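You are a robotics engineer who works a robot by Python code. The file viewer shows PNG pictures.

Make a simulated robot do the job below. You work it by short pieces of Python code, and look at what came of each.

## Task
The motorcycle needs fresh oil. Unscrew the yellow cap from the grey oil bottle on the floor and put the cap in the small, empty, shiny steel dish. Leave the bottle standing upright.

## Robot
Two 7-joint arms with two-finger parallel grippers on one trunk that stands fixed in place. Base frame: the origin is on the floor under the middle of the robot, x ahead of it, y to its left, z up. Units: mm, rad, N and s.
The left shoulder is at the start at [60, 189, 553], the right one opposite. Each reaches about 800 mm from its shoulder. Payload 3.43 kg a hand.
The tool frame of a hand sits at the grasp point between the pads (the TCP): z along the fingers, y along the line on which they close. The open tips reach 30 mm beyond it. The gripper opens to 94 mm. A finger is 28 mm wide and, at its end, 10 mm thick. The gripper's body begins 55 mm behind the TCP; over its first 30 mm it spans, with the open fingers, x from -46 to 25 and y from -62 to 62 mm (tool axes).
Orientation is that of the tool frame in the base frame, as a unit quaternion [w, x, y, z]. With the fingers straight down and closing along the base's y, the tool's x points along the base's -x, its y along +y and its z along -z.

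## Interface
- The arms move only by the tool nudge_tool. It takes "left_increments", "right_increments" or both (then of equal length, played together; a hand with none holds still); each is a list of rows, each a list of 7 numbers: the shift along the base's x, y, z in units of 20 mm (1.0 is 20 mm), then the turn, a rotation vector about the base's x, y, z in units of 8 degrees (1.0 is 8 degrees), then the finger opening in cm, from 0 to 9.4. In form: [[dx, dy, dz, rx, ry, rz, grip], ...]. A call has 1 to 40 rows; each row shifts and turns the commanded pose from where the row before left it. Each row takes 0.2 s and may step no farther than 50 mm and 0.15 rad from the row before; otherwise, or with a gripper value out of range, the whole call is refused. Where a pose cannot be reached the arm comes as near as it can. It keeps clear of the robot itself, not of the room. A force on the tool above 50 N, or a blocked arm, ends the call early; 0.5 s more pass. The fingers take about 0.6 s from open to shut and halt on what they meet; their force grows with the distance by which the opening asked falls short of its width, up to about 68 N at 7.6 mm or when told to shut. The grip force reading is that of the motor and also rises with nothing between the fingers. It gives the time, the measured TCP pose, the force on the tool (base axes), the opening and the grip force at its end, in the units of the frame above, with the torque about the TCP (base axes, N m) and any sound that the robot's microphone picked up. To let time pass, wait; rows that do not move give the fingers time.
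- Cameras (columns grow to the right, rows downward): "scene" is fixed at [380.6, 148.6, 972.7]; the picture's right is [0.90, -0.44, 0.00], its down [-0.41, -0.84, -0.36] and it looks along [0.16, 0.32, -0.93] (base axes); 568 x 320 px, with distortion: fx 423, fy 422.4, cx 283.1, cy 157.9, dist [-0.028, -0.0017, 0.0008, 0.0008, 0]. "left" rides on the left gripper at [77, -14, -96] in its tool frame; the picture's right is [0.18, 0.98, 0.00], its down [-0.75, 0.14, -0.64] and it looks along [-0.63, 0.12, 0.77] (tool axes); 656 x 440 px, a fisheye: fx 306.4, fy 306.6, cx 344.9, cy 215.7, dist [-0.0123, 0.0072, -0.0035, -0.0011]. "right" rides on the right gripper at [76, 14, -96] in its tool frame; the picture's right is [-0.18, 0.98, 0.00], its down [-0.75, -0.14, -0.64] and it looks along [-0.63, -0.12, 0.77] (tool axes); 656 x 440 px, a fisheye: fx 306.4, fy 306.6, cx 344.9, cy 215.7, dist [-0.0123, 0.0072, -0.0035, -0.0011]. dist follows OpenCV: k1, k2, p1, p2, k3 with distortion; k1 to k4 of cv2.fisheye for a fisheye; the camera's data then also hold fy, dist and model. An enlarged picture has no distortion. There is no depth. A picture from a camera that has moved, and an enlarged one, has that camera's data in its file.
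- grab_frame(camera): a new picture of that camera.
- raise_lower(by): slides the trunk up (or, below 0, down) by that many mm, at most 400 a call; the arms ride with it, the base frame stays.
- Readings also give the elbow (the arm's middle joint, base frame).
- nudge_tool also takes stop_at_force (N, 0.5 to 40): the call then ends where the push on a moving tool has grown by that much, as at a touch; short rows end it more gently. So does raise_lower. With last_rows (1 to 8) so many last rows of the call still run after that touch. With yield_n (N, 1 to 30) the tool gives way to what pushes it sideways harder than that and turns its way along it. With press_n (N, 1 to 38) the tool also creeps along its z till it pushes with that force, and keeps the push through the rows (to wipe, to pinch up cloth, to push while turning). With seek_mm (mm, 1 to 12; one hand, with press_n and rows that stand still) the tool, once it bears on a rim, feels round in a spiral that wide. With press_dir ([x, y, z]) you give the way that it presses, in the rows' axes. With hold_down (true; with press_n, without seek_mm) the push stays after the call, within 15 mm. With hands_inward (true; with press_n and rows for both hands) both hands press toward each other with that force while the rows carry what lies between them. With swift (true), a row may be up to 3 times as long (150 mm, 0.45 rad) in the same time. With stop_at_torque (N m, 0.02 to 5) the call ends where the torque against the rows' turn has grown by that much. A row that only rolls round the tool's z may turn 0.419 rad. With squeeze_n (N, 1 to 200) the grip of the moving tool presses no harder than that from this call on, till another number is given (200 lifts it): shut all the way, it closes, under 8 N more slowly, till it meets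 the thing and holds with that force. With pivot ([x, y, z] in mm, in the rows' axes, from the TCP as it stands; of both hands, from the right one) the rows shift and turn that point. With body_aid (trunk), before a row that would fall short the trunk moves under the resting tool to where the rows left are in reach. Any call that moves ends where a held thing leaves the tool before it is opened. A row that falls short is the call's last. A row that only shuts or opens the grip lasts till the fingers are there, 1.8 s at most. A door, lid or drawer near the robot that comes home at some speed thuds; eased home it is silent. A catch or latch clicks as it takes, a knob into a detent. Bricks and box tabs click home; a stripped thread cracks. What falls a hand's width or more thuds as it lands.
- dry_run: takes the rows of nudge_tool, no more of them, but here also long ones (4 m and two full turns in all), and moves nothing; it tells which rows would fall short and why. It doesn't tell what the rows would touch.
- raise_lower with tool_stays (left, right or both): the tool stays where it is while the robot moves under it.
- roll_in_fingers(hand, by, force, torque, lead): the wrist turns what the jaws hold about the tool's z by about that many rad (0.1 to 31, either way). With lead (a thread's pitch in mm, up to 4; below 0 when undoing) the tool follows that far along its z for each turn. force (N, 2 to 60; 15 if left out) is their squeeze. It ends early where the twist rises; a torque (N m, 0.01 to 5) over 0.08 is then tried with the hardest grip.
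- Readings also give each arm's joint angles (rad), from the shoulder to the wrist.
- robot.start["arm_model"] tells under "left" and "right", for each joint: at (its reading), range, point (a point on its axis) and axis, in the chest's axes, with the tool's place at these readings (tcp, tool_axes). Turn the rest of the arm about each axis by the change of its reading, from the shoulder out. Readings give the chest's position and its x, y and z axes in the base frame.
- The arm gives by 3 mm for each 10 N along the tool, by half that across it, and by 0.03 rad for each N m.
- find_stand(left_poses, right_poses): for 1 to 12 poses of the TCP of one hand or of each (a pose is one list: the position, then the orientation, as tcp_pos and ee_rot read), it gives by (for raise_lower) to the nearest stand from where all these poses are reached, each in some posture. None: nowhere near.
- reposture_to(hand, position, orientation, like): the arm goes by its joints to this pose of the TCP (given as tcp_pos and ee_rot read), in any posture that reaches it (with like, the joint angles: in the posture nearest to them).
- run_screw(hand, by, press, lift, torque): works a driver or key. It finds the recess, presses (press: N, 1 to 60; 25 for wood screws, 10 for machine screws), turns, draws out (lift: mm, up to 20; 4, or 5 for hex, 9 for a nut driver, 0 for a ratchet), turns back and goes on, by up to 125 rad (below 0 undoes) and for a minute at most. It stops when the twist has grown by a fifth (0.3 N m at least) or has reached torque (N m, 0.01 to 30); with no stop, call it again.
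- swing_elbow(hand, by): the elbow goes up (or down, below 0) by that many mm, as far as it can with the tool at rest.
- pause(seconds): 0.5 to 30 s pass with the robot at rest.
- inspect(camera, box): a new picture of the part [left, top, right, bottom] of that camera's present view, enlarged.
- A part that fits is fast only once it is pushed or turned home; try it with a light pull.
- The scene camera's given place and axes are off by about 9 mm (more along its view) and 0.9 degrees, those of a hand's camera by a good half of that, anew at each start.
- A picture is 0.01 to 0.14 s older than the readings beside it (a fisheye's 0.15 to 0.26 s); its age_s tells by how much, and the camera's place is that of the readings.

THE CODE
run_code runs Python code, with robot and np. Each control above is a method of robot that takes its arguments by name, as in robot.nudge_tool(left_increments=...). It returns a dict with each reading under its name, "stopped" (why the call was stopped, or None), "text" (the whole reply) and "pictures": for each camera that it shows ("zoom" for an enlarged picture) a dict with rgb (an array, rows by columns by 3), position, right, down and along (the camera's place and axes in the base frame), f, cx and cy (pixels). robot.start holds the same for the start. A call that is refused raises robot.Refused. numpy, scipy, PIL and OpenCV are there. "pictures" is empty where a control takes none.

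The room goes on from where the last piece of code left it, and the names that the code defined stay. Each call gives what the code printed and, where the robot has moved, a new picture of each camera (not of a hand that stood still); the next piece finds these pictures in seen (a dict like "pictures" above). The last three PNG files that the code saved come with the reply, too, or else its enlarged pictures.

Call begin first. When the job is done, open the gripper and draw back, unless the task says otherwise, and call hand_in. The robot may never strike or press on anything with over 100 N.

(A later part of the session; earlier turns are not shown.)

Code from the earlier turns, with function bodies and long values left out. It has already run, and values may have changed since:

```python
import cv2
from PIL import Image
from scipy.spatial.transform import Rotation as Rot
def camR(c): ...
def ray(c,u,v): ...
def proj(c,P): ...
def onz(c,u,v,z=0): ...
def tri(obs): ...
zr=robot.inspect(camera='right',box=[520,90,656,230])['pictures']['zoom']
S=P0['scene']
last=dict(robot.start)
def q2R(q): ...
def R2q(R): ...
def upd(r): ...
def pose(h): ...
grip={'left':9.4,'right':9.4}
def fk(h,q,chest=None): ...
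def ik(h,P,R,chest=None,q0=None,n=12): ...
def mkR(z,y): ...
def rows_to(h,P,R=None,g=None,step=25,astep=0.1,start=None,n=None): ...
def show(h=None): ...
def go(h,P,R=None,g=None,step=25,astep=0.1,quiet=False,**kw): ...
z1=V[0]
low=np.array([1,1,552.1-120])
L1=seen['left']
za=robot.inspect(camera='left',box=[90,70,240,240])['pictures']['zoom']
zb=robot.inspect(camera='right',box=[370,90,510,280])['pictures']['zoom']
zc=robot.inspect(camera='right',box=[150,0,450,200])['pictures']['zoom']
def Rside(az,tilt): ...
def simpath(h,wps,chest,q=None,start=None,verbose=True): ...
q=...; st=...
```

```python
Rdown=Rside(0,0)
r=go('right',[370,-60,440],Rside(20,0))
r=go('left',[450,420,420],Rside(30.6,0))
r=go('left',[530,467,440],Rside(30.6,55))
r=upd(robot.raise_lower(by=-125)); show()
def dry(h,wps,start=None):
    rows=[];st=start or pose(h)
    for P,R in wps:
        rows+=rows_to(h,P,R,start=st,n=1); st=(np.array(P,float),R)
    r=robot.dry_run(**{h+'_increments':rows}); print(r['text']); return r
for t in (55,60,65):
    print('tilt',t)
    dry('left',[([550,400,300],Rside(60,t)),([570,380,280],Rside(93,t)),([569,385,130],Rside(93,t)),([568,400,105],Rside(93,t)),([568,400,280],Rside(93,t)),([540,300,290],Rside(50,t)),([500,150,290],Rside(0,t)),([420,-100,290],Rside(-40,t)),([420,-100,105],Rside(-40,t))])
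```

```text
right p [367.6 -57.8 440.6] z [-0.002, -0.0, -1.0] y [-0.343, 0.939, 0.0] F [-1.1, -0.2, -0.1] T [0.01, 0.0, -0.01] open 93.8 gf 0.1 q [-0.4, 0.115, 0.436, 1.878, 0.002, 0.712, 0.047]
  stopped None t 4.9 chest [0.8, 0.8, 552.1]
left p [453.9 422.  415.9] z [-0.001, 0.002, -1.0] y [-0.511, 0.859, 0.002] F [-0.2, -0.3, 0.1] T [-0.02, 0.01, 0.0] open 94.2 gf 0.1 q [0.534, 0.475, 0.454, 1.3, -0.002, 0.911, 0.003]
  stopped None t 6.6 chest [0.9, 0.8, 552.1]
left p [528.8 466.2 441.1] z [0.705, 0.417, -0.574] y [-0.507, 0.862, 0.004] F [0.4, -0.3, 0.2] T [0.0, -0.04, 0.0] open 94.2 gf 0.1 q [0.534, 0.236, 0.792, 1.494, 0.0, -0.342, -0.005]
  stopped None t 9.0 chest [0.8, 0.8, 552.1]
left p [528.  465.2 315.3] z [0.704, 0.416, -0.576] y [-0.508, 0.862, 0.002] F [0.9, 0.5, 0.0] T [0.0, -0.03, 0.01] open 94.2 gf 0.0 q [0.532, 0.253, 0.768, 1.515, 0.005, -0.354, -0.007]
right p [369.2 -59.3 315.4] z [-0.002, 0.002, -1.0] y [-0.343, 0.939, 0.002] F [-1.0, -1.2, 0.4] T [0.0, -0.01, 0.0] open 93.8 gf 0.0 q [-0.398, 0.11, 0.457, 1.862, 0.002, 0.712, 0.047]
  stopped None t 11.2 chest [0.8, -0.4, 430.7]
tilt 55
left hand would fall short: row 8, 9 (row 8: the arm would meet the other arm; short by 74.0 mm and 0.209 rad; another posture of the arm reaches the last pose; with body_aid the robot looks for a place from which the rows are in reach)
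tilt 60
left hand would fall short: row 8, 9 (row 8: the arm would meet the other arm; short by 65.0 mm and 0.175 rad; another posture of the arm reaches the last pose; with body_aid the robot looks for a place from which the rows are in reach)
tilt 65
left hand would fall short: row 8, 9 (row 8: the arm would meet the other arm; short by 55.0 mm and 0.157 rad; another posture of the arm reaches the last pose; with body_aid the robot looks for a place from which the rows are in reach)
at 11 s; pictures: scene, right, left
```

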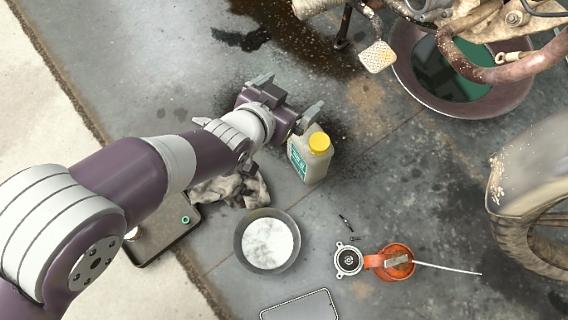

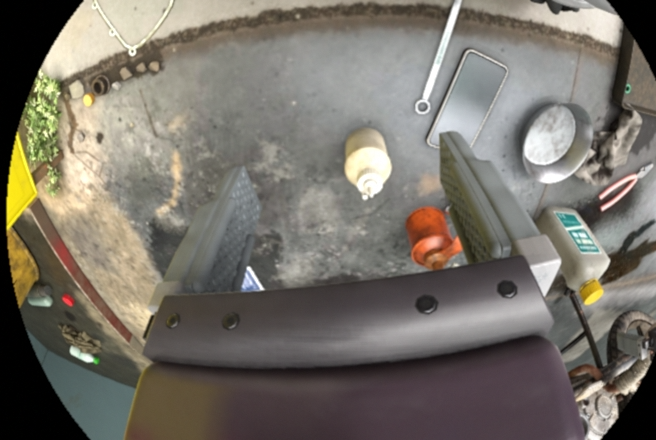

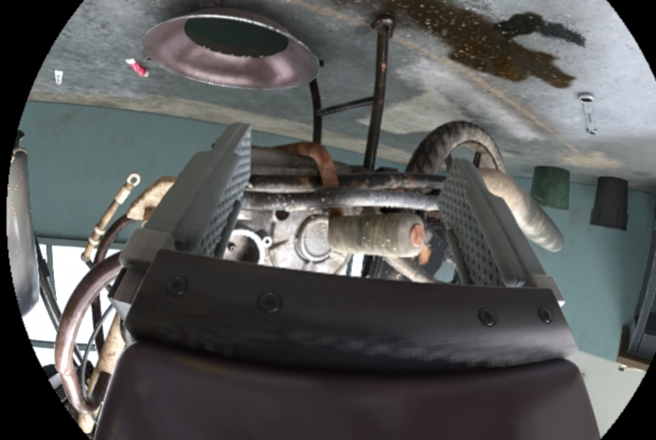

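```python
Lm=seen['left']
zf=robot.inspect(camera='left',box=[0,100,200,400])['pictures']['zoom']
for uv in [(20,152),(30,200),(38,290)]:
    print(uv,ray(Lm,*uv)[1],[tri([(Lm,*uv),(S,*s)]) for s in [(490,160),(487,205),(510,215)]])
print('pedal',tri([(Lm,320,152),(S,377,57)]),tri([(Lm,418,236),(S,297,10)]))
```

```text
(20, 152) [ 0.9  -0.43 -0.01] [(array([803.63, 218.68, 307.89]), [np.float64(4.830020325509363), np.float64(4.830020325509237)]), (array([779.25, 189.93, 297.99]), [np.float64(32.951202260345596), np.float64(32.951202260345596)]), (array([808.9 , 166.46, 296.64]), [np.float64(41.4899765904475), np.float64(41.489976590447476)])]
(30, 200) [ 0.92 -0.38  0.12] [(array([784.72, 229.76, 352.68]), [np.float64(12.766434703155573), np.float64(12.766434703155566)]), (array([757.29, 203.82, 344.4 ]), [np.float64(47.752882974564784), np.float64(47.75288297456464)]), (array([782.04, 183.44, 347.7 ]), [np.float64(56.954318587404074), np.float64(56.954318587404046)])]
(38, 290) [ 0.87 -0.35  0.36] [(array([738.88, 236.83, 433.31]), [np.float64(29.139930319145417), np.float64(29.13993031914545)]), (array([713.78, 214.36, 423.92]), [np.float64(59.27231754975264), np.float64(59.27231754975257)]), (array([731.77, 197.46, 432.96]), [np.float64(68.08697590116813), np.float64(68.08697590116822)])]
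pedal (array([751.29, 542.58, 260.11]), [np.float64(35.81196176947465), np.float64(35.81196176947473)]) (array([634.22, 631.46, 339.54]), [np.float64(10.493205818687999), np.float64(10.4932058186881)])
at 11 s; pictures: 044_zoom.png
```

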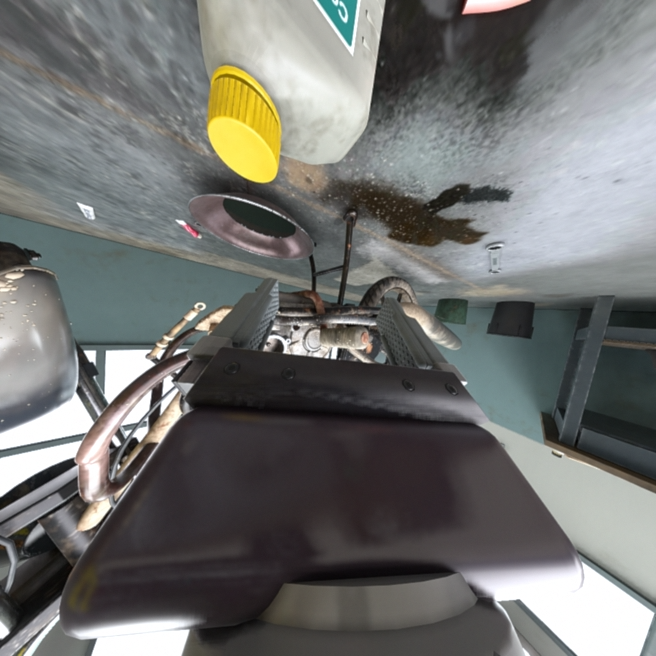

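```python
TILT=63
r=go('left',[550,400,300],Rside(60,TILT),step=20,astep=0.07)
r=go('left',[571,355,280],Rside(93.1,TILT),step=20,astep=0.07)
print(r['left_elbow'])
zl2=robot.inspect(camera='left',box=[240,0,440,150])['pictures']['zoom']
```

```text
left p [550.6 401.7 299.9] z [0.439, 0.775, -0.455] y [-0.869, 0.496, 0.005] F [-0.3, 0.2, 0.6] T [-0.02, 0.03, -0.01] open 94.2 gf 0.0 q [0.134, 0.508, 0.599, 1.496, 1.255, -0.84, -0.583]
  stopped None t 13.3 chest [0.9, -0.5, 430.7]
left p [571.7 353.8 280.5] z [-0.041, 0.89, -0.453] y [-0.999, -0.048, -0.005] F [0.4, -0.4, 0.1] T [0.01, -0.03, -0.03] open 94.2 gf 0.1 q [-0.035, 0.99, 0.288, 1.023, 1.979, -1.318, -0.867]
  stopped None t 15.5 chest [1.0, -0.6, 430.7]
[357.4, 177.3, 531.9]
at 15 s; pictures: scene, left, 047_zoom.png
```

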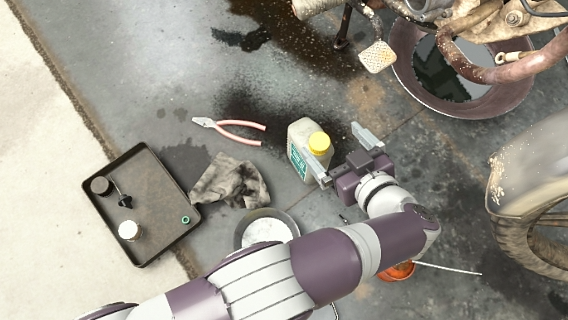

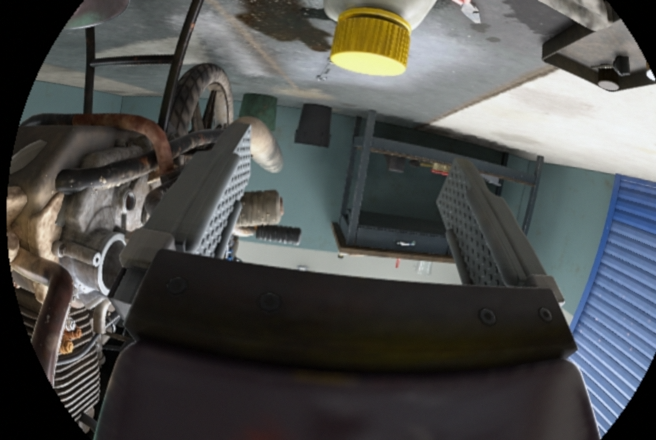

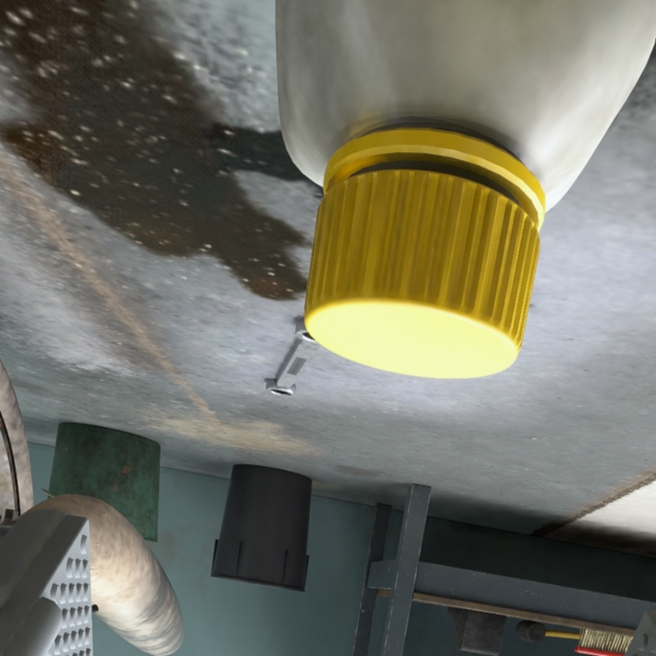

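```python
print(zl2['position'])
print('cap top',tri([(zl2,411,337),(z1,269,401)]),tri([(zl2,411,337),(z1,269,401),(zr,347,468)]))
capP=tri([(zl2,411,337),(z1,269,401)])[0]
def ony(c,u,v,y):
    o,d=ray(c,u,v); return o+d*(y-o[1])/d[1]
print([ony(zl2,u,v,capP[1]) for u,v in[(305,322),(519,353)]])
print([ony(zl2,u,v,capP[1]-21) for u,v in[(416,302),(430,171),(432,157),(436,130)]])
r=go('left',[571,352,175],Rside(93.1,TILT),step=15,stop_at_force=8)
zl3=robot.inspect(camera='left',box=[200,0,500,260])['pictures']['zoom']
```

```text
[592.  233.4 256.1]
cap top (array([566.34, 403.86, 205.82]), [np.float64(1.9295485324928257), np.float64(1.9295485324927404)]) (array([566.98, 403.65, 206.98]), [np.float64(3.0612907634288473), np.float64(1.00236732388362), np.float64(2.300108962393804)])
[array([586.05, 403.86, 206.24]), array([542.23, 403.86, 202.79])]
[array([568.35, 382.86, 205.26]), array([569.82, 382.86, 185.35]), array([569.89, 382.86, 183.28]), array([569.99, 382.86, 179.32])]
left p [571.6 352.1 175.4] z [-0.047, 0.89, -0.453] y [-0.999, -0.054, -0.001] F [-0.1, 0.6, -0.4] T [-0.03, 0.0, 0.02] open 94.2 gf 0.0 q [-0.037, 1.279, 0.272, 0.843, 1.962, -1.288, -0.778]
  stopped None t 20.1 chest [1.1, -0.6, 430.7]
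at 20 s; pictures: scene, left, 050_zoom.png
```

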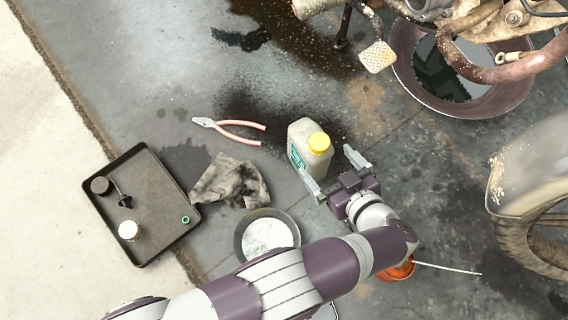

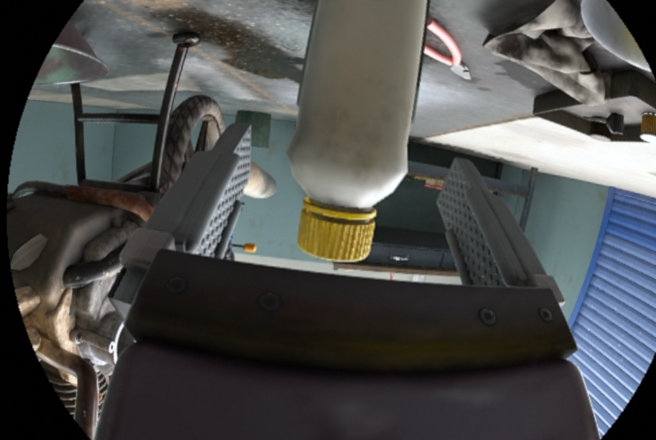

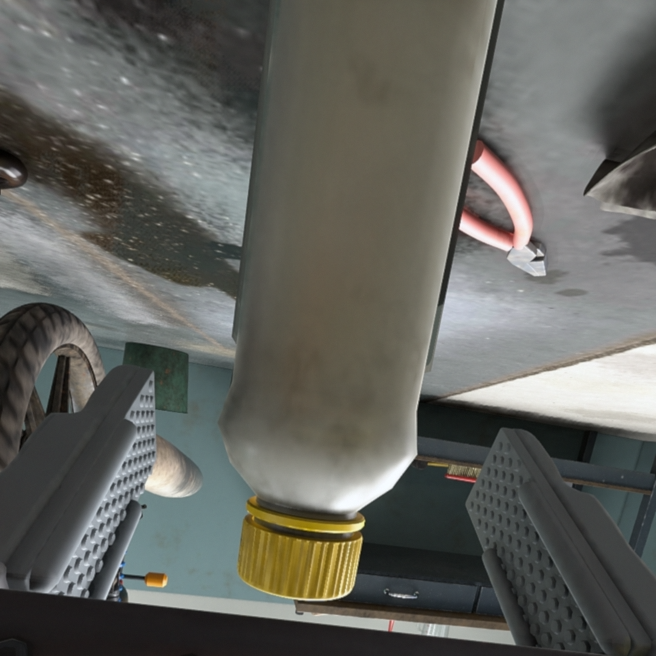

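```python
p,R=pose('left');M=R.as_matrix()
print(zl3['position'])
for y in (388,392):
  print([ony(zl3,u,v,y) for u,v in[(271,5),(497,5),(240,290),(437,290),(220,428),(417,450)]])
print('cap',[ony(zl3,u,v,404) for u,v in[(239,565),(355,580)]])
print('ring',[ony(zl3,u,v,384) for u,v in[(305,508),(304,520),(303,533),(298,597)]])
def tool2w(h,t):
    p,R=pose(h);return p+R.apply(t)
for t in ([7,-47,30],[-7,-47,30],[7,47,30],[-7,47,30]):
    print(t,proj(zl3,tool2w('left',t)))
print(tri([(zl3,297,572),(zl2,411,337),(z1,269,401)]))
zw=robot.inspect(camera='right',box=[500,150,656,330])['pictures']['zoom']
```

```text
[591.6 232.2 150.3]
[array([598.06, 388.  ,  49.79]), array([538.22, 388.  ,  34.2 ]), array([596.96, 388.  , 118.71]), array([538.63, 388.  , 107.16]), array([597.81, 388.  , 158.54]), array([534.33, 388.  , 155.41])]
[array([598.22, 392.  ,  47.21]), array([536.85, 392.  ,  31.22]), array([597.09, 392.  , 117.89]), array([537.27, 392.  , 106.05]), array([597.97, 392.  , 158.76]), array([532.86, 392.  , 155.54])]
cap [array([585.8 , 404.  , 206.82]), array([541.9 , 404.  , 207.48])]
ring [array([568.37, 384.  , 178.87]), array([568.05, 384.  , 182.78]), array([567.68, 384.  , 187.06]), array([565.8 , 384.  , 208.96])]
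[7, -47, 30] [[149.24 407.76]]
[-7, -47, 30] [[150.57 450.4 ]]
[7, 47, 30] [[467.67 460.3 ]]
[-7, 47, 30] [[450.98 496.95]]
(array([565.53, 403.57, 206.4 ]), [np.float64(1.1557769820172323), np.float64(1.8317457039857603), np.float64(2.2869099057018896)])
at 20 s; pictures: 052_zoom.png
```

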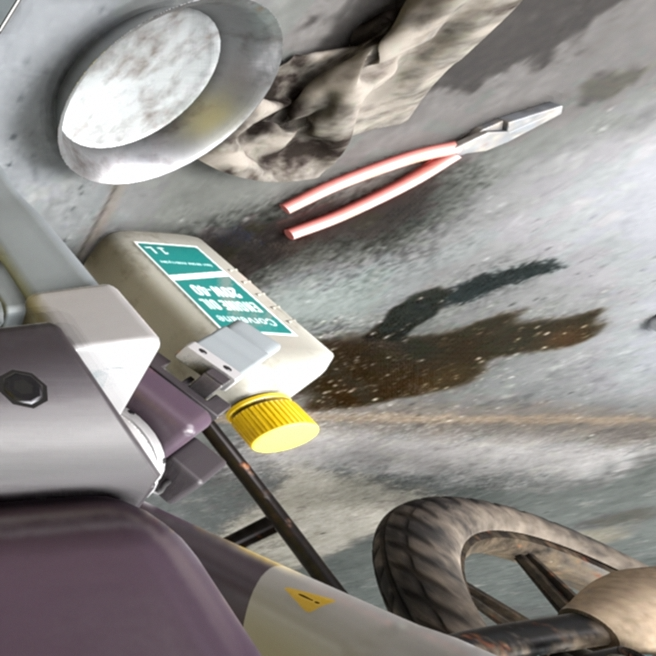

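```python
r=go('left',[567,401,108],Rside(93.1,TILT),step=8,stop_at_force=6)
zw=robot.inspect(camera='right',box=[520,180,640,320])['pictures']['zoom']
zs2=robot.inspect(camera='scene',box=[260,100,420,230])['pictures']['zoom']
```

```text
left p [565.8 401.2 108.2] z [-0.05, 0.89, -0.453] y [-0.998, -0.055, 0.001] F [-0.5, -0.5, 0.4] T [0.04, 0.01, 0.0] open 94.2 gf 0.1 q [0.058, 1.508, 0.218, 0.684, 1.894, -1.223, -0.787]
  stopped None t 23.9 chest [1.1, -0.6, 430.7]
at 24 s; pictures: scene, left, 054_zoom.png, 055_zoom.png
```

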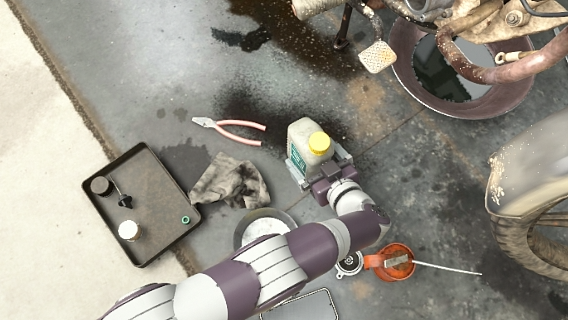

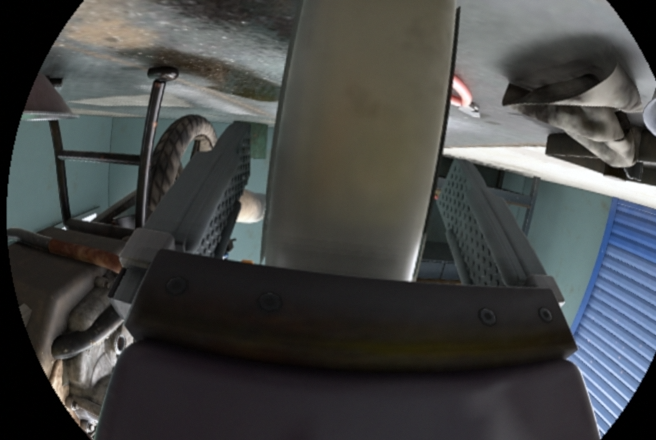

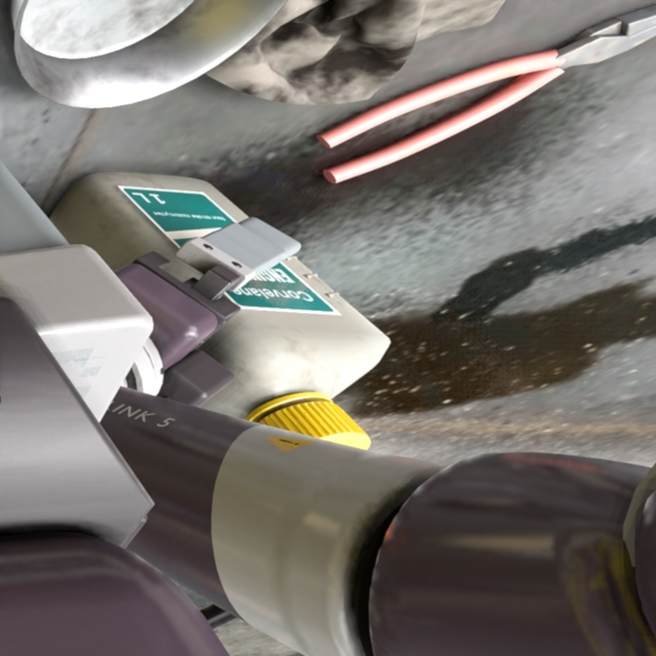

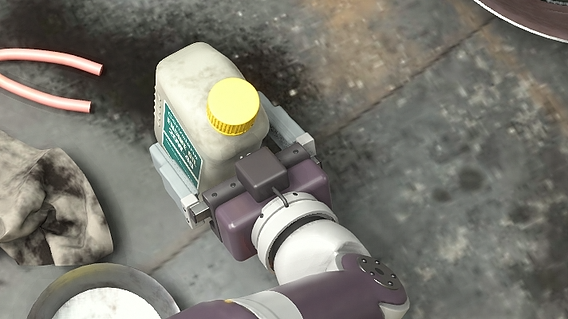

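```python
grip['left']=0
r=upd(robot.nudge_tool(left_increments=[[0,0,0,0,0,0,7.0]]*2+[[0,0,0,0,0,0,0]]*6,squeeze_n=50)); print(r['text'])
home_p,home_R=pose('left')
r=go('right',[330,-330,340],Rside(-10,0))
```

```text
time_s: 26.4
left_tcp_pos: [566.7, 401.2, 109.8]
left_ee_rot: [-0.358, 0.617, -0.589, -0.38]
left_ft_force: [2.4, -1.0, 0.7]
left_mean force: [1.12, -0.2, -0.05]
left_wrist_torque: [0.0, 0.02, -0.07]
left_opening: 63.7
left_finger_force: 44.5
left_joint angles: [0.058, 1.504, 0.216, 0.686, 1.897, -1.222, -0.796]
left_elbow: [369.2, 205.3, 382.3]
right_tcp_pos: [368.7, -57.7, 315.4]
right_ee_rot: [-0.001, -0.174, 0.985, 0.001]
right_ft_force: [-0.4, -0.5, 0.3]
right_mean force: [-0.03, 0.1, 0.12]
right_wrist_torque: [-0.02, 0.01, 0.02]
right_opening: 93.8
right_finger_force: 0.0
right_joint angles: [-0.4, 0.108, 0.457, 1.866, 0.002, 0.71, 0.047]
right_elbow: [178.4, -138.2, 702.5]
left joints allow a turn about the tool's z of: [2.269, -4.014]
trunk travel left (down, up): [0.0, 990.0]
chest position: [1.1, -0.6, 430.7]
chest axes: [[1.0, 0.0, -0.002], [0.0, 1.0, -0.0005], [0.002, 0.0005, 1.0]]
right p [ 330.5 -333.5  341.9] z [0.003, 0.008, -1.0] y [0.169, 0.986, 0.008] F [0.5, -0.7, 0.4] T [0.04, 0.0, -0.01] open 93.8 gf 0.1 q [0.499, -0.017, 0.436, 1.962, 0.01, 0.761, -0.333]
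  stopped None t 29.2 chest [1.0, -0.9, 430.7]
at 29 s; pictures: scene, right, left
```

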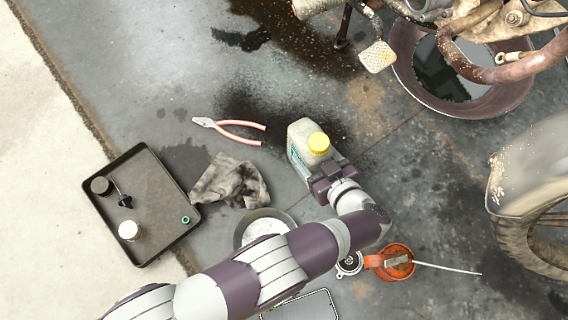

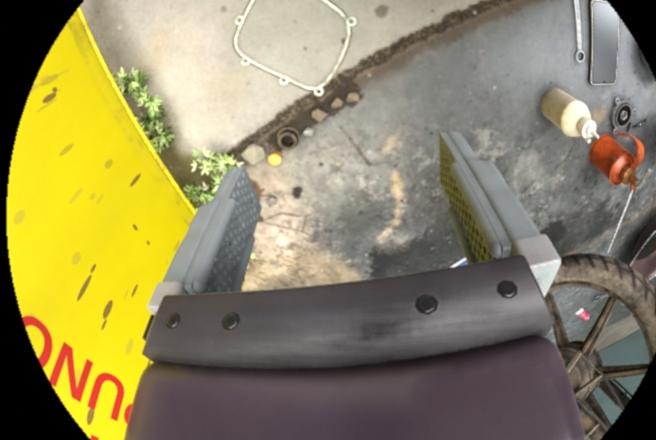

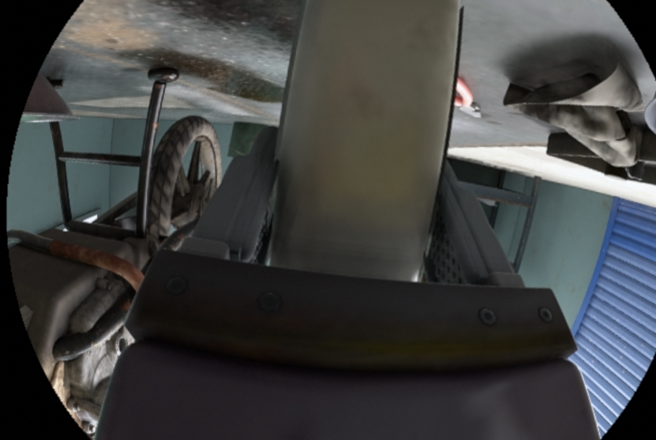

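```python
Lg0=robot.grab_frame(camera='left')['pictures']['left']
r=go('left',home_p+[0,0,30],home_R,step=5)
r=upd(robot.pause(seconds=1)); print(r['left_mean force'],r['left_wrist_torque']); show('left')
Rt=Rot.from_euler('z',-133,degrees=True)*home_R
def Ryaw(az): return Rot.from_euler('z',az-93.1,degrees=True)*home_R
dry('left',[([567,401,285],home_R),([520,300,285],Ryaw(50)),([470,120,285],Ryaw(0)),([420,-120,285],Ryaw(-40)),([420,-120,108],Ryaw(-40))])
```

```text
left p [566.6 401.8 136.2] z [-0.05, 0.887, -0.459] y [-0.999, -0.053, 0.006] F [-0.7, 0.6, -2.4] T [-0.12, -0.11, 0.0] open 64.6 gf 36.8 q [0.059, 1.389, 0.257, 0.775, 1.895, -1.215, -0.785]
  stopped None t 31.1 chest [0.3, -0.5, 428.7]
[-0.05, -0.2, -1.91] [-0.13, 0.0, 0.02]
left p [567.1 403.  137.2] z [-0.05, 0.887, -0.459] y [-0.999, -0.053, 0.006] F [-0.6, 0.3, -2.2] T [-0.13, 0.0, 0.02] open 64.6 gf 36.5 q [0.061, 1.389, 0.255, 0.773, 1.897, -1.216, -0.789]
  stopped None t 32.1 chest [0.3, -0.5, 428.9]
every row is in reach
at 32 s; pictures: scene, left
```

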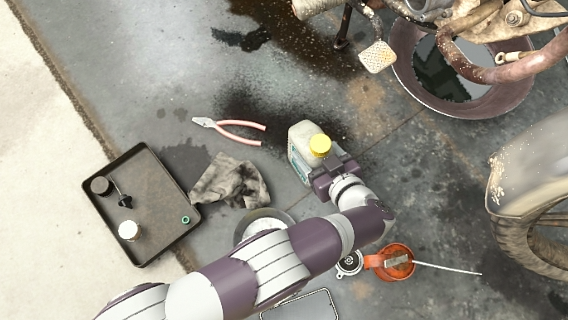

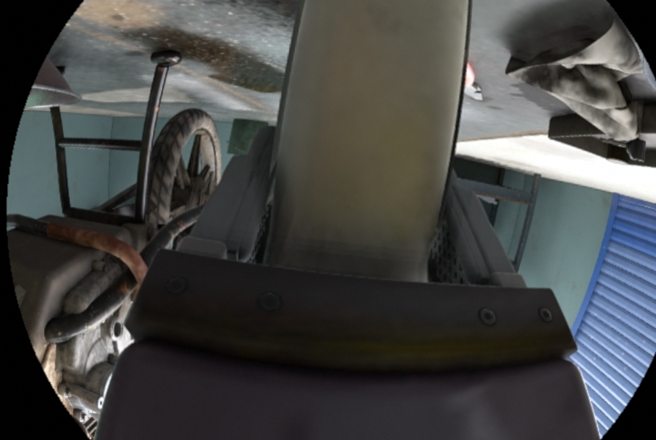

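```python
zs3=robot.inspect(camera='scene',box=[270,100,380,210])['pictures']['zoom']
zl4=robot.inspect(camera='left',box=[200,0,520,300])['pictures']['zoom']
zr4=robot.inspect(camera='right',box=[560,60,656,260])['pictures']['zoom']
```

```text
at 32 s; pictures: 065_zoom.png, 066_zoom.png, 067_zoom.png
```

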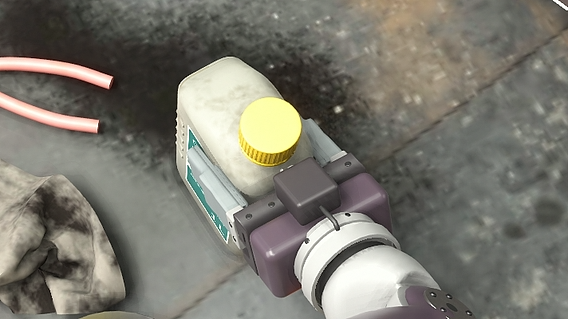

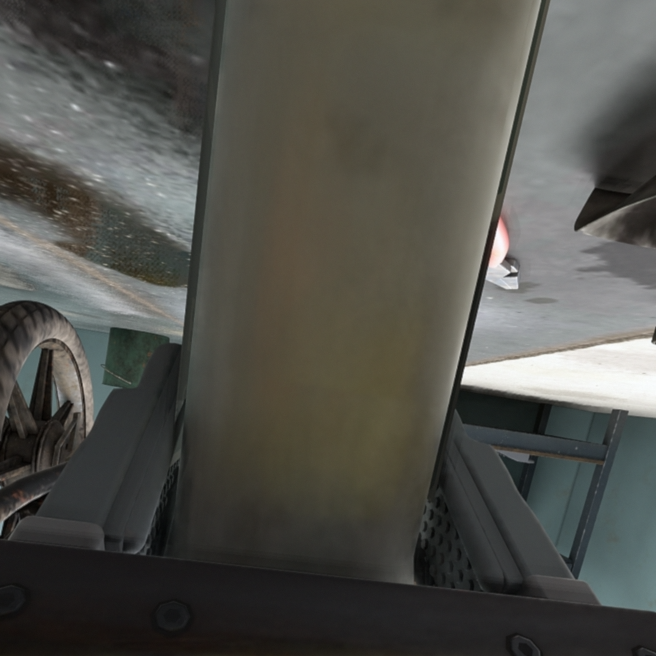

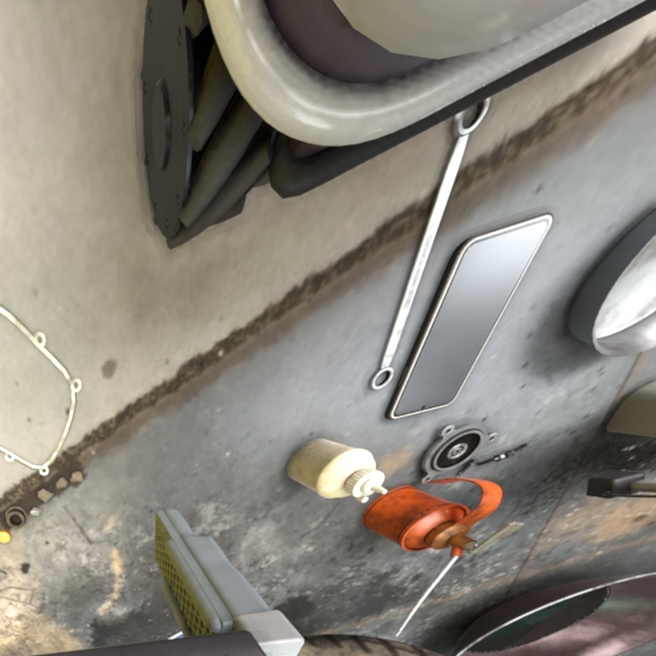

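```python
c0=onz(zs2,233,101,207)
print(c0, proj(zs3,c0),proj(zs3,c0+[1,2,27]),proj(zs3,c0+[1,20,27]))
r=go('right',[370,-60,315],Rside(40,0))
zr5=robot.inspect(camera='right',box=[440,150,600,330])['pictures']['zoom']
```

```text
[590.72 415.75 207.  ] [[267.37 119.44]] [[270.55 100.08]] [[257.91  77.95]]
right p [367.1 -56.1 312.7] z [-0.006, -0.002, -1.0] y [-0.643, 0.766, 0.002] F [-0.2, -0.5, 0.0] T [0.01, -0.01, 0.01] open 93.8 gf 0.1 q [-0.41, 0.113, 0.459, 1.861, -0.003, 0.709, -0.286]
  stopped None t 34.8 chest [0.3, -0.3, 428.9]
at 35 s; pictures: scene, right, 069_zoom.png
```

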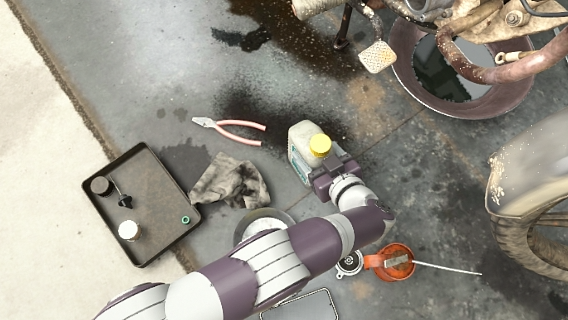

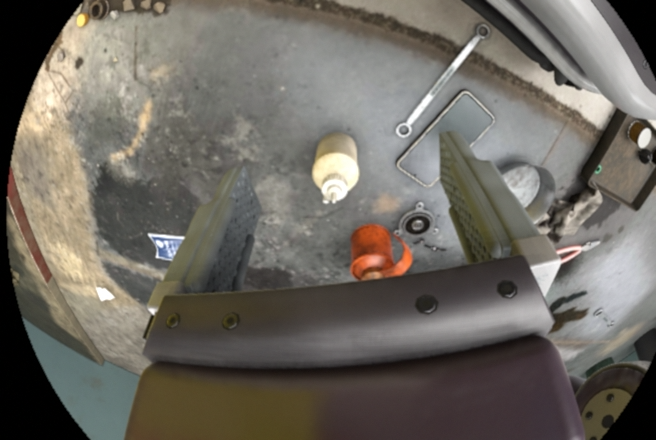

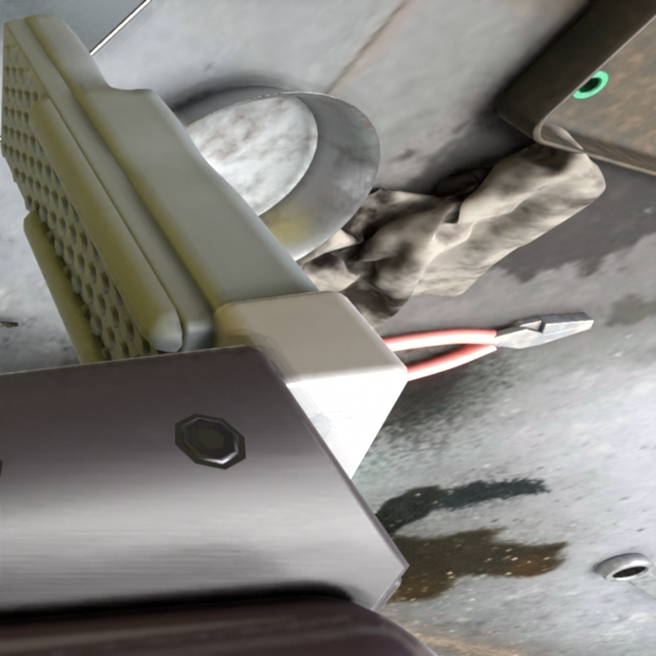

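```python
r=go('right',[385,-10,260],Rside(62,40))
c=robot.grab_frame(camera='right')['pictures']['right']
u,v=proj(c,[567,420,110])[0];print(u,v)
zr5=robot.inspect(camera='right',box=[int(u-75),int(v-75),int(u+75),int(v+75)])['pictures']['zoom']
```

```text
right p [387.3 -12.  260.3] z [0.312, 0.566, -0.763] y [-0.879, 0.476, -0.005] F [-0.1, -0.1, 1.0] T [0.0, -0.01, 0.0] open 93.8 gf 0.0 q [-0.227, -0.312, 1.316, 1.611, 1.55, 0.504, -2.262]
  stopped None t 37.0 chest [0.9, 0.1, 424.7]
392.3606297905856 175.66632027654077
at 37 s; pictures: scene, right, 073_zoom.png
```

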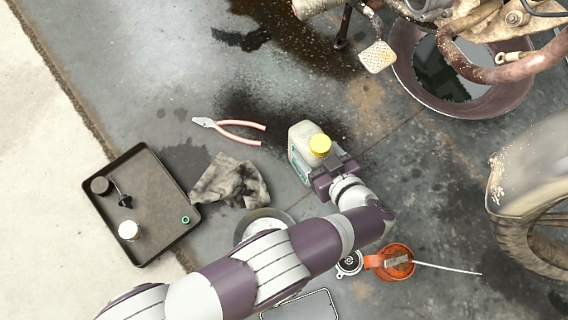

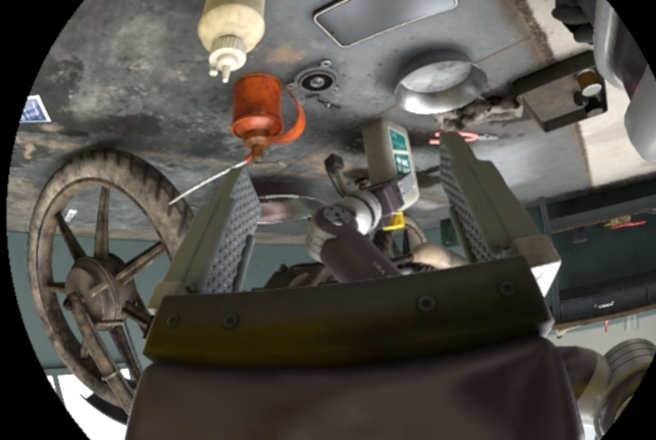

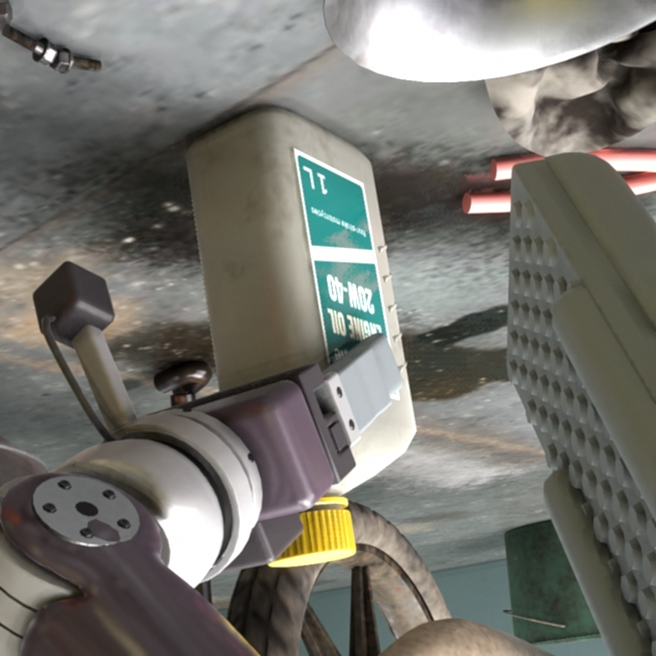

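```python
old=[[538,390.4,19.5],[533.5,458.4,18.3],[539,391.3,132.6],[535.4,458.5,131.1],[566,404,207]]
print(proj(zr5,old))
print(tri([(zr5,310,555),(zs3,270,124)]))
im=zr5['rgb'].copy()
for u,v in proj(zr5,old): cv2.circle(im,(int(u),int(v)),3,(255,0,0),-1)
Image.fromarray(im).save('a.png')
show()
```

```text
[[304.92 141.68]
 [373.15 178.44]
 [338.41 370.33]
 [403.43 388.2 ]
 [321.44 541.22]]
(array([583.93, 412.79, 211.42]), [np.float64(6.033658270289131), np.float64(6.033658270289257)])
left p [567.2 402.8 137.4] z [-0.051, 0.888, -0.457] y [-0.999, -0.054, 0.007] F [-0.1, 0.0, -0.2] T [-0.11, 0.02, 0.03] open 64.6 gf 37.1 q [0.059, 1.374, 0.258, 0.784, 1.897, -1.218, -0.789]
right p [387.3 -12.  260.3] z [0.312, 0.566, -0.763] y [-0.879, 0.476, -0.005] F [-0.1, -0.1, 1.0] T [0.0, -0.01, 0.0] open 93.8 gf 0.0 q [-0.227, -0.312, 1.316, 1.611, 1.55, 0.504, -2.262]
  stopped None t 37.0 chest [0.9, 0.1, 424.7]
at 37 s; pictures: a.png
```

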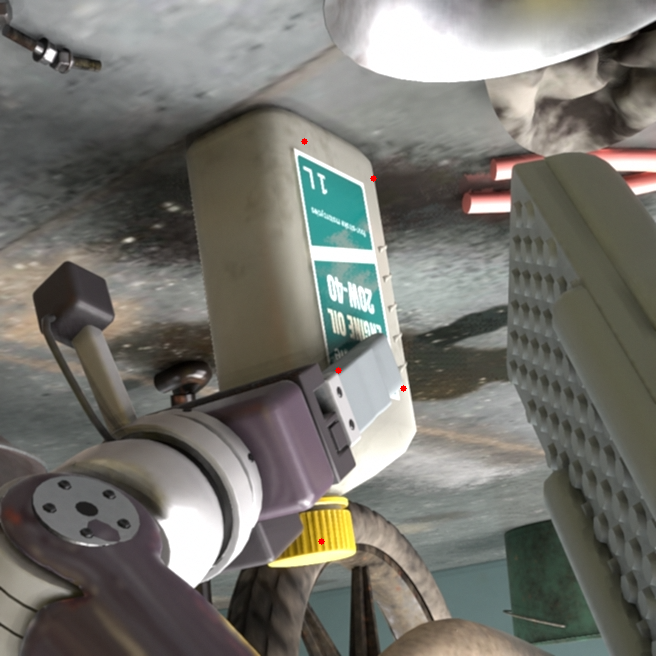

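```python
grip['left']=9.4
r=upd(robot.nudge_tool(left_increments=[[0,0,0,0,0,0,7.2]]*2+[[0,0,0,0,0,0,9.4]]*2)); show('left')
zr6=robot.inspect(camera='right',box=[int(u0:=317),100,467,250])['pictures']['zoom']
r=go('left',[566.5,401,106],Rside(93.1,TILT),step=8,stop_at_force=6)
zr7=robot.inspect(camera='right',box=[317,100,467,250])['pictures']['zoom']
zs7=robot.inspect(camera='scene',box=[270,100,380,210])['pictures']['zoom']
```

```text
left p [565.7 402.1 137.7] z [-0.05, 0.891, -0.452] y [-0.998, -0.055, 0.003] F [0.6, 0.2, -0.4] T [0.0, -0.02, 0.01] open 93.6 gf 0.2 q [0.058, 1.37, 0.262, 0.787, 1.89, -1.222, -0.78]
  stopped None t 38.3 chest [0.7, 0.0, 424.8]
left p [568.2 400.  107.6] z [-0.05, 0.891, -0.452] y [-0.998, -0.055, 0.003] F [0.1, 0.0, 0.4] T [0.01, -0.03, 0.02] open 93.6 gf 0.1 q [0.054, 1.508, 0.211, 0.684, 1.899, -1.23, -0.796]
  stopped None t 40.1 chest [0.7, 0.0, 424.8]
at 40 s; pictures: scene, left, 076_zoom.png, 078_zoom.png, 079_zoom.png
```

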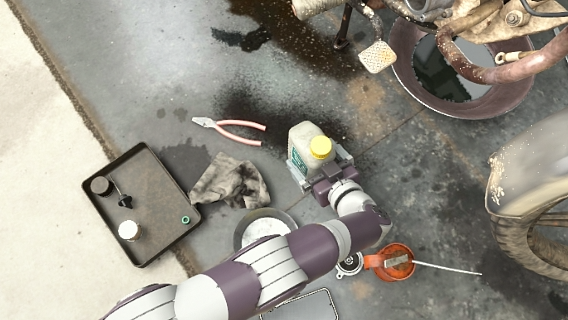

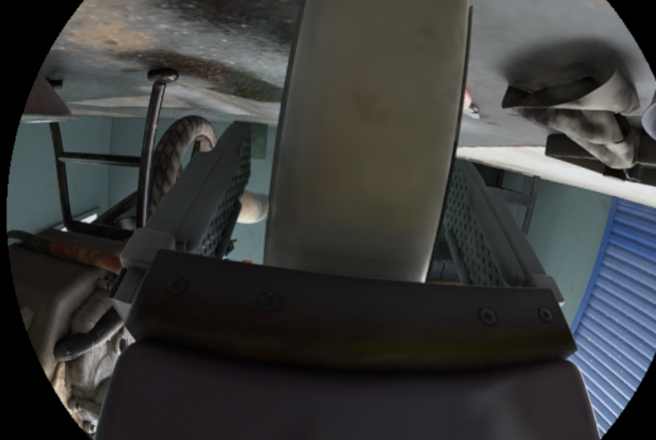

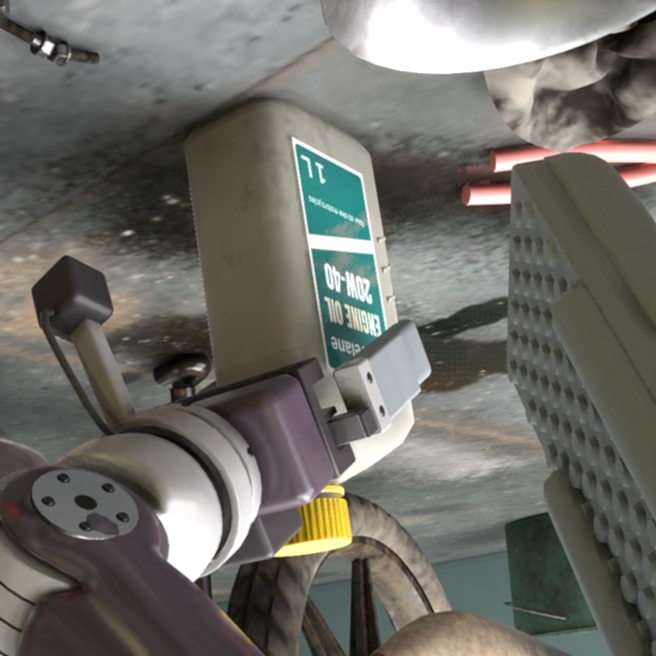

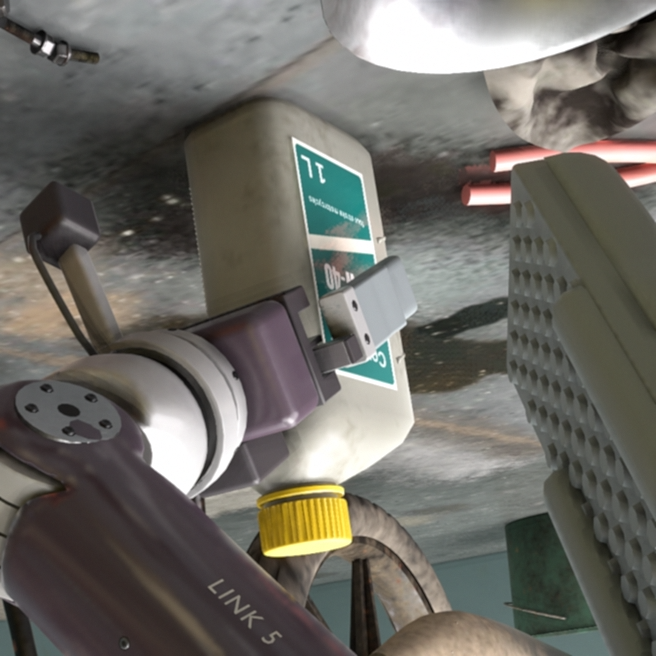

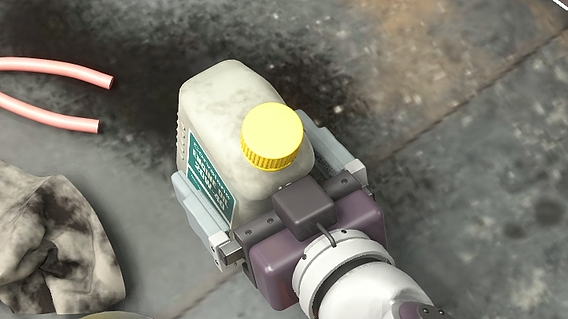

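```python
def brief(h,r=None):
    print(last['time_s'],np.array(last[h+'_tcp_pos']),'F',last[h+'_ft_force'],'mean',(r or {}).get(h+'_mean force'),'T',last[h+'_wrist_torque'],'open',last[h+'_opening'],'gf',last[h+'_finger_force'],last['stopped'])
r=go('left',[566.5,398,106],Rside(93.1,TILT),step=4,stop_at_force=5)
grip['left']=0
r=upd(robot.nudge_tool(left_increments=[[0,0,0,0,0,0,0]]*6,squeeze_n=200)); brief('left',r)
r=upd(robot.pause(seconds=1)); brief('left',r)
g_p,g_R=pose('left')
for i in range(6):
    r=upd(robot.nudge_tool(left_increments=[[0,0,0.1,0,0,0,0]]+[[0,0,0,0,0,0,0]]*2)); brief('left',r)
zr8=robot.inspect(camera='right',box=[317,100,467,250])['pictures']['zoom']
```

```text
left p [565.1 397.  105.7] z [-0.045, 0.89, -0.455] y [-0.999, -0.054, -0.007] F [0.8, -0.3, 0.1] T [0.01, 0.0, -0.02] open 93.6 gf 0.0 q [0.052, 1.492, 0.227, 0.7, 1.895, -1.22, -0.773]
  stopped None t 40.7 chest [0.7, 0.0, 424.8]
42.2 [566.6 397.  106.4] F [1.4, -0.9, -0.2] mean [0.78, -0.14, 0.41] T [0.12, 0.13, 0.07] open 64.2 gf 67.4 None
43.2 [566.5 397.  106.4] F [0.4, -0.2, 0.8] mean [0.31, -0.48, 0.69] T [0.15, 0.04, 0.06] open 64.2 gf 67.3 None
43.9 [566.4 397.2 106.6] F [0.2, -0.3, -4.9] mean [0.48, -0.51, -4.61] T [-0.03, 0.01, -0.02] open 64.2 gf 67.4 None
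44.6 [566.2 397.2 108. ] F [0.5, 0.1, -8.5] mean [-0.47, -0.27, -8.03] T [-0.2, -0.02, 0.03] open 64.2 gf 68.2 None
45.3 [565.7 397.4 109.4] F [0.7, -0.3, -7.9] mean [0.16, -0.13, -7.59] T [-0.13, 0.01, -0.02] open 64.2 gf 68.1 None
46.0 [566.2 398.4 111.9] F [0.0, -0.4, -7.6] mean [0.13, 0.01, -8.16] T [-0.18, -0.01, -0.01] open 64.2 gf 68.4 None
46.7 [566.1 399.1 112.2] F [-0.3, -0.1, -8.1] mean [-0.04, 0.22, -8.06] T [-0.19, -0.01, 0.0] open 64.2 gf 68.3 None
47.8 [565.1 397.5 116.6] F [-0.3, 1.0, -9.2] mean [0.04, -0.13, -8.43] T [-0.21, 0.01, 0.02] open 64.2 gf 68.7 None
at 48 s; pictures: scene, left, 090_zoom.png
```

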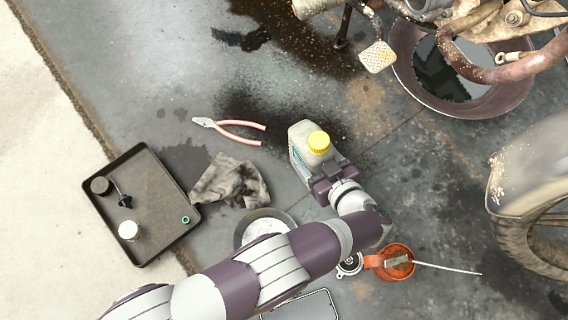

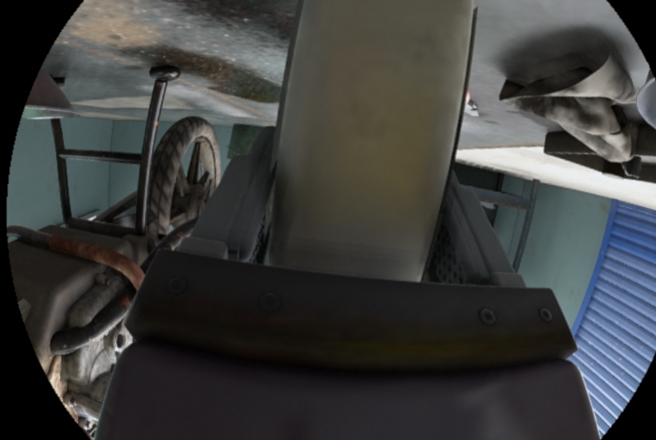

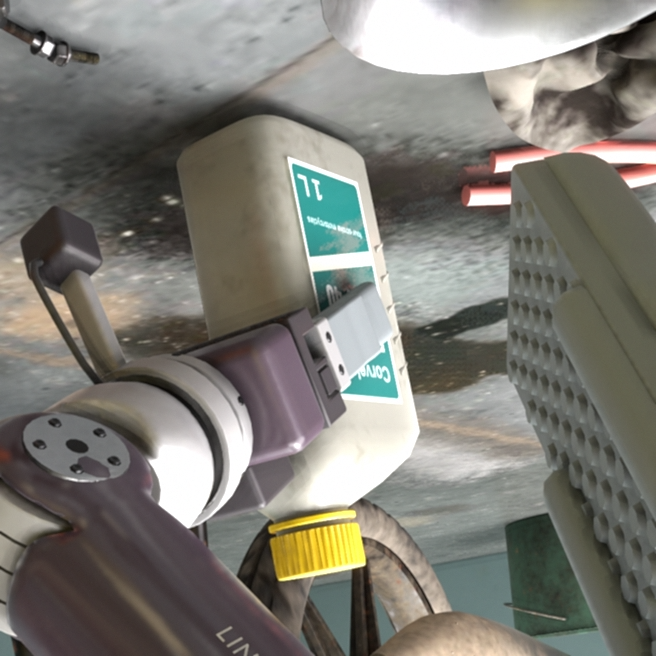

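```python
for i in range(3):
    r=upd(robot.nudge_tool(left_increments=[[0,0,0.08,0,0,0,0]]*2+[[0,0,0,0,0,0,0]]*2)); brief('left',r)
zr9=robot.inspect(camera='right',box=[317,100,467,250])['pictures']['zoom']
r=upd(robot.pause(seconds=4)); brief('left',r)
zr10=robot.inspect(camera='right',box=[317,100,467,250])['pictures']['zoom']
zs10=robot.inspect(camera='scene',box=[270,100,380,210])['pictures']['zoom']
```

```text
48.7 [565.7 398.  119.6] F [0.2, 0.2, -8.5] mean [0.25, 0.1, -8.14] T [-0.18, -0.03, 0.02] open 64.2 gf 67.3 None
49.6 [565.8 397.4 123. ] F [0.6, 0.5, -8.1] mean [-0.33, 0.25, -8.56] T [-0.19, -0.02, 0.01] open 64.2 gf 67.9 None
50.5 [565.5 397.5 126. ] F [-0.7, 0.1, -8.7] mean [0.11, -0.28, -8.52] T [-0.18, -0.03, 0.0] open 64.2 gf 68.5 None
54.5 [565.5 397.5 126. ] F [0.3, -0.5, -8.6] mean [-0.01, 0.01, -8.4] T [-0.17, -0.01, 0.0] open 64.2 gf 67.6 None
at 55 s; pictures: scene, left, 095_zoom.png, 097_zoom.png, 098_zoom.png
```

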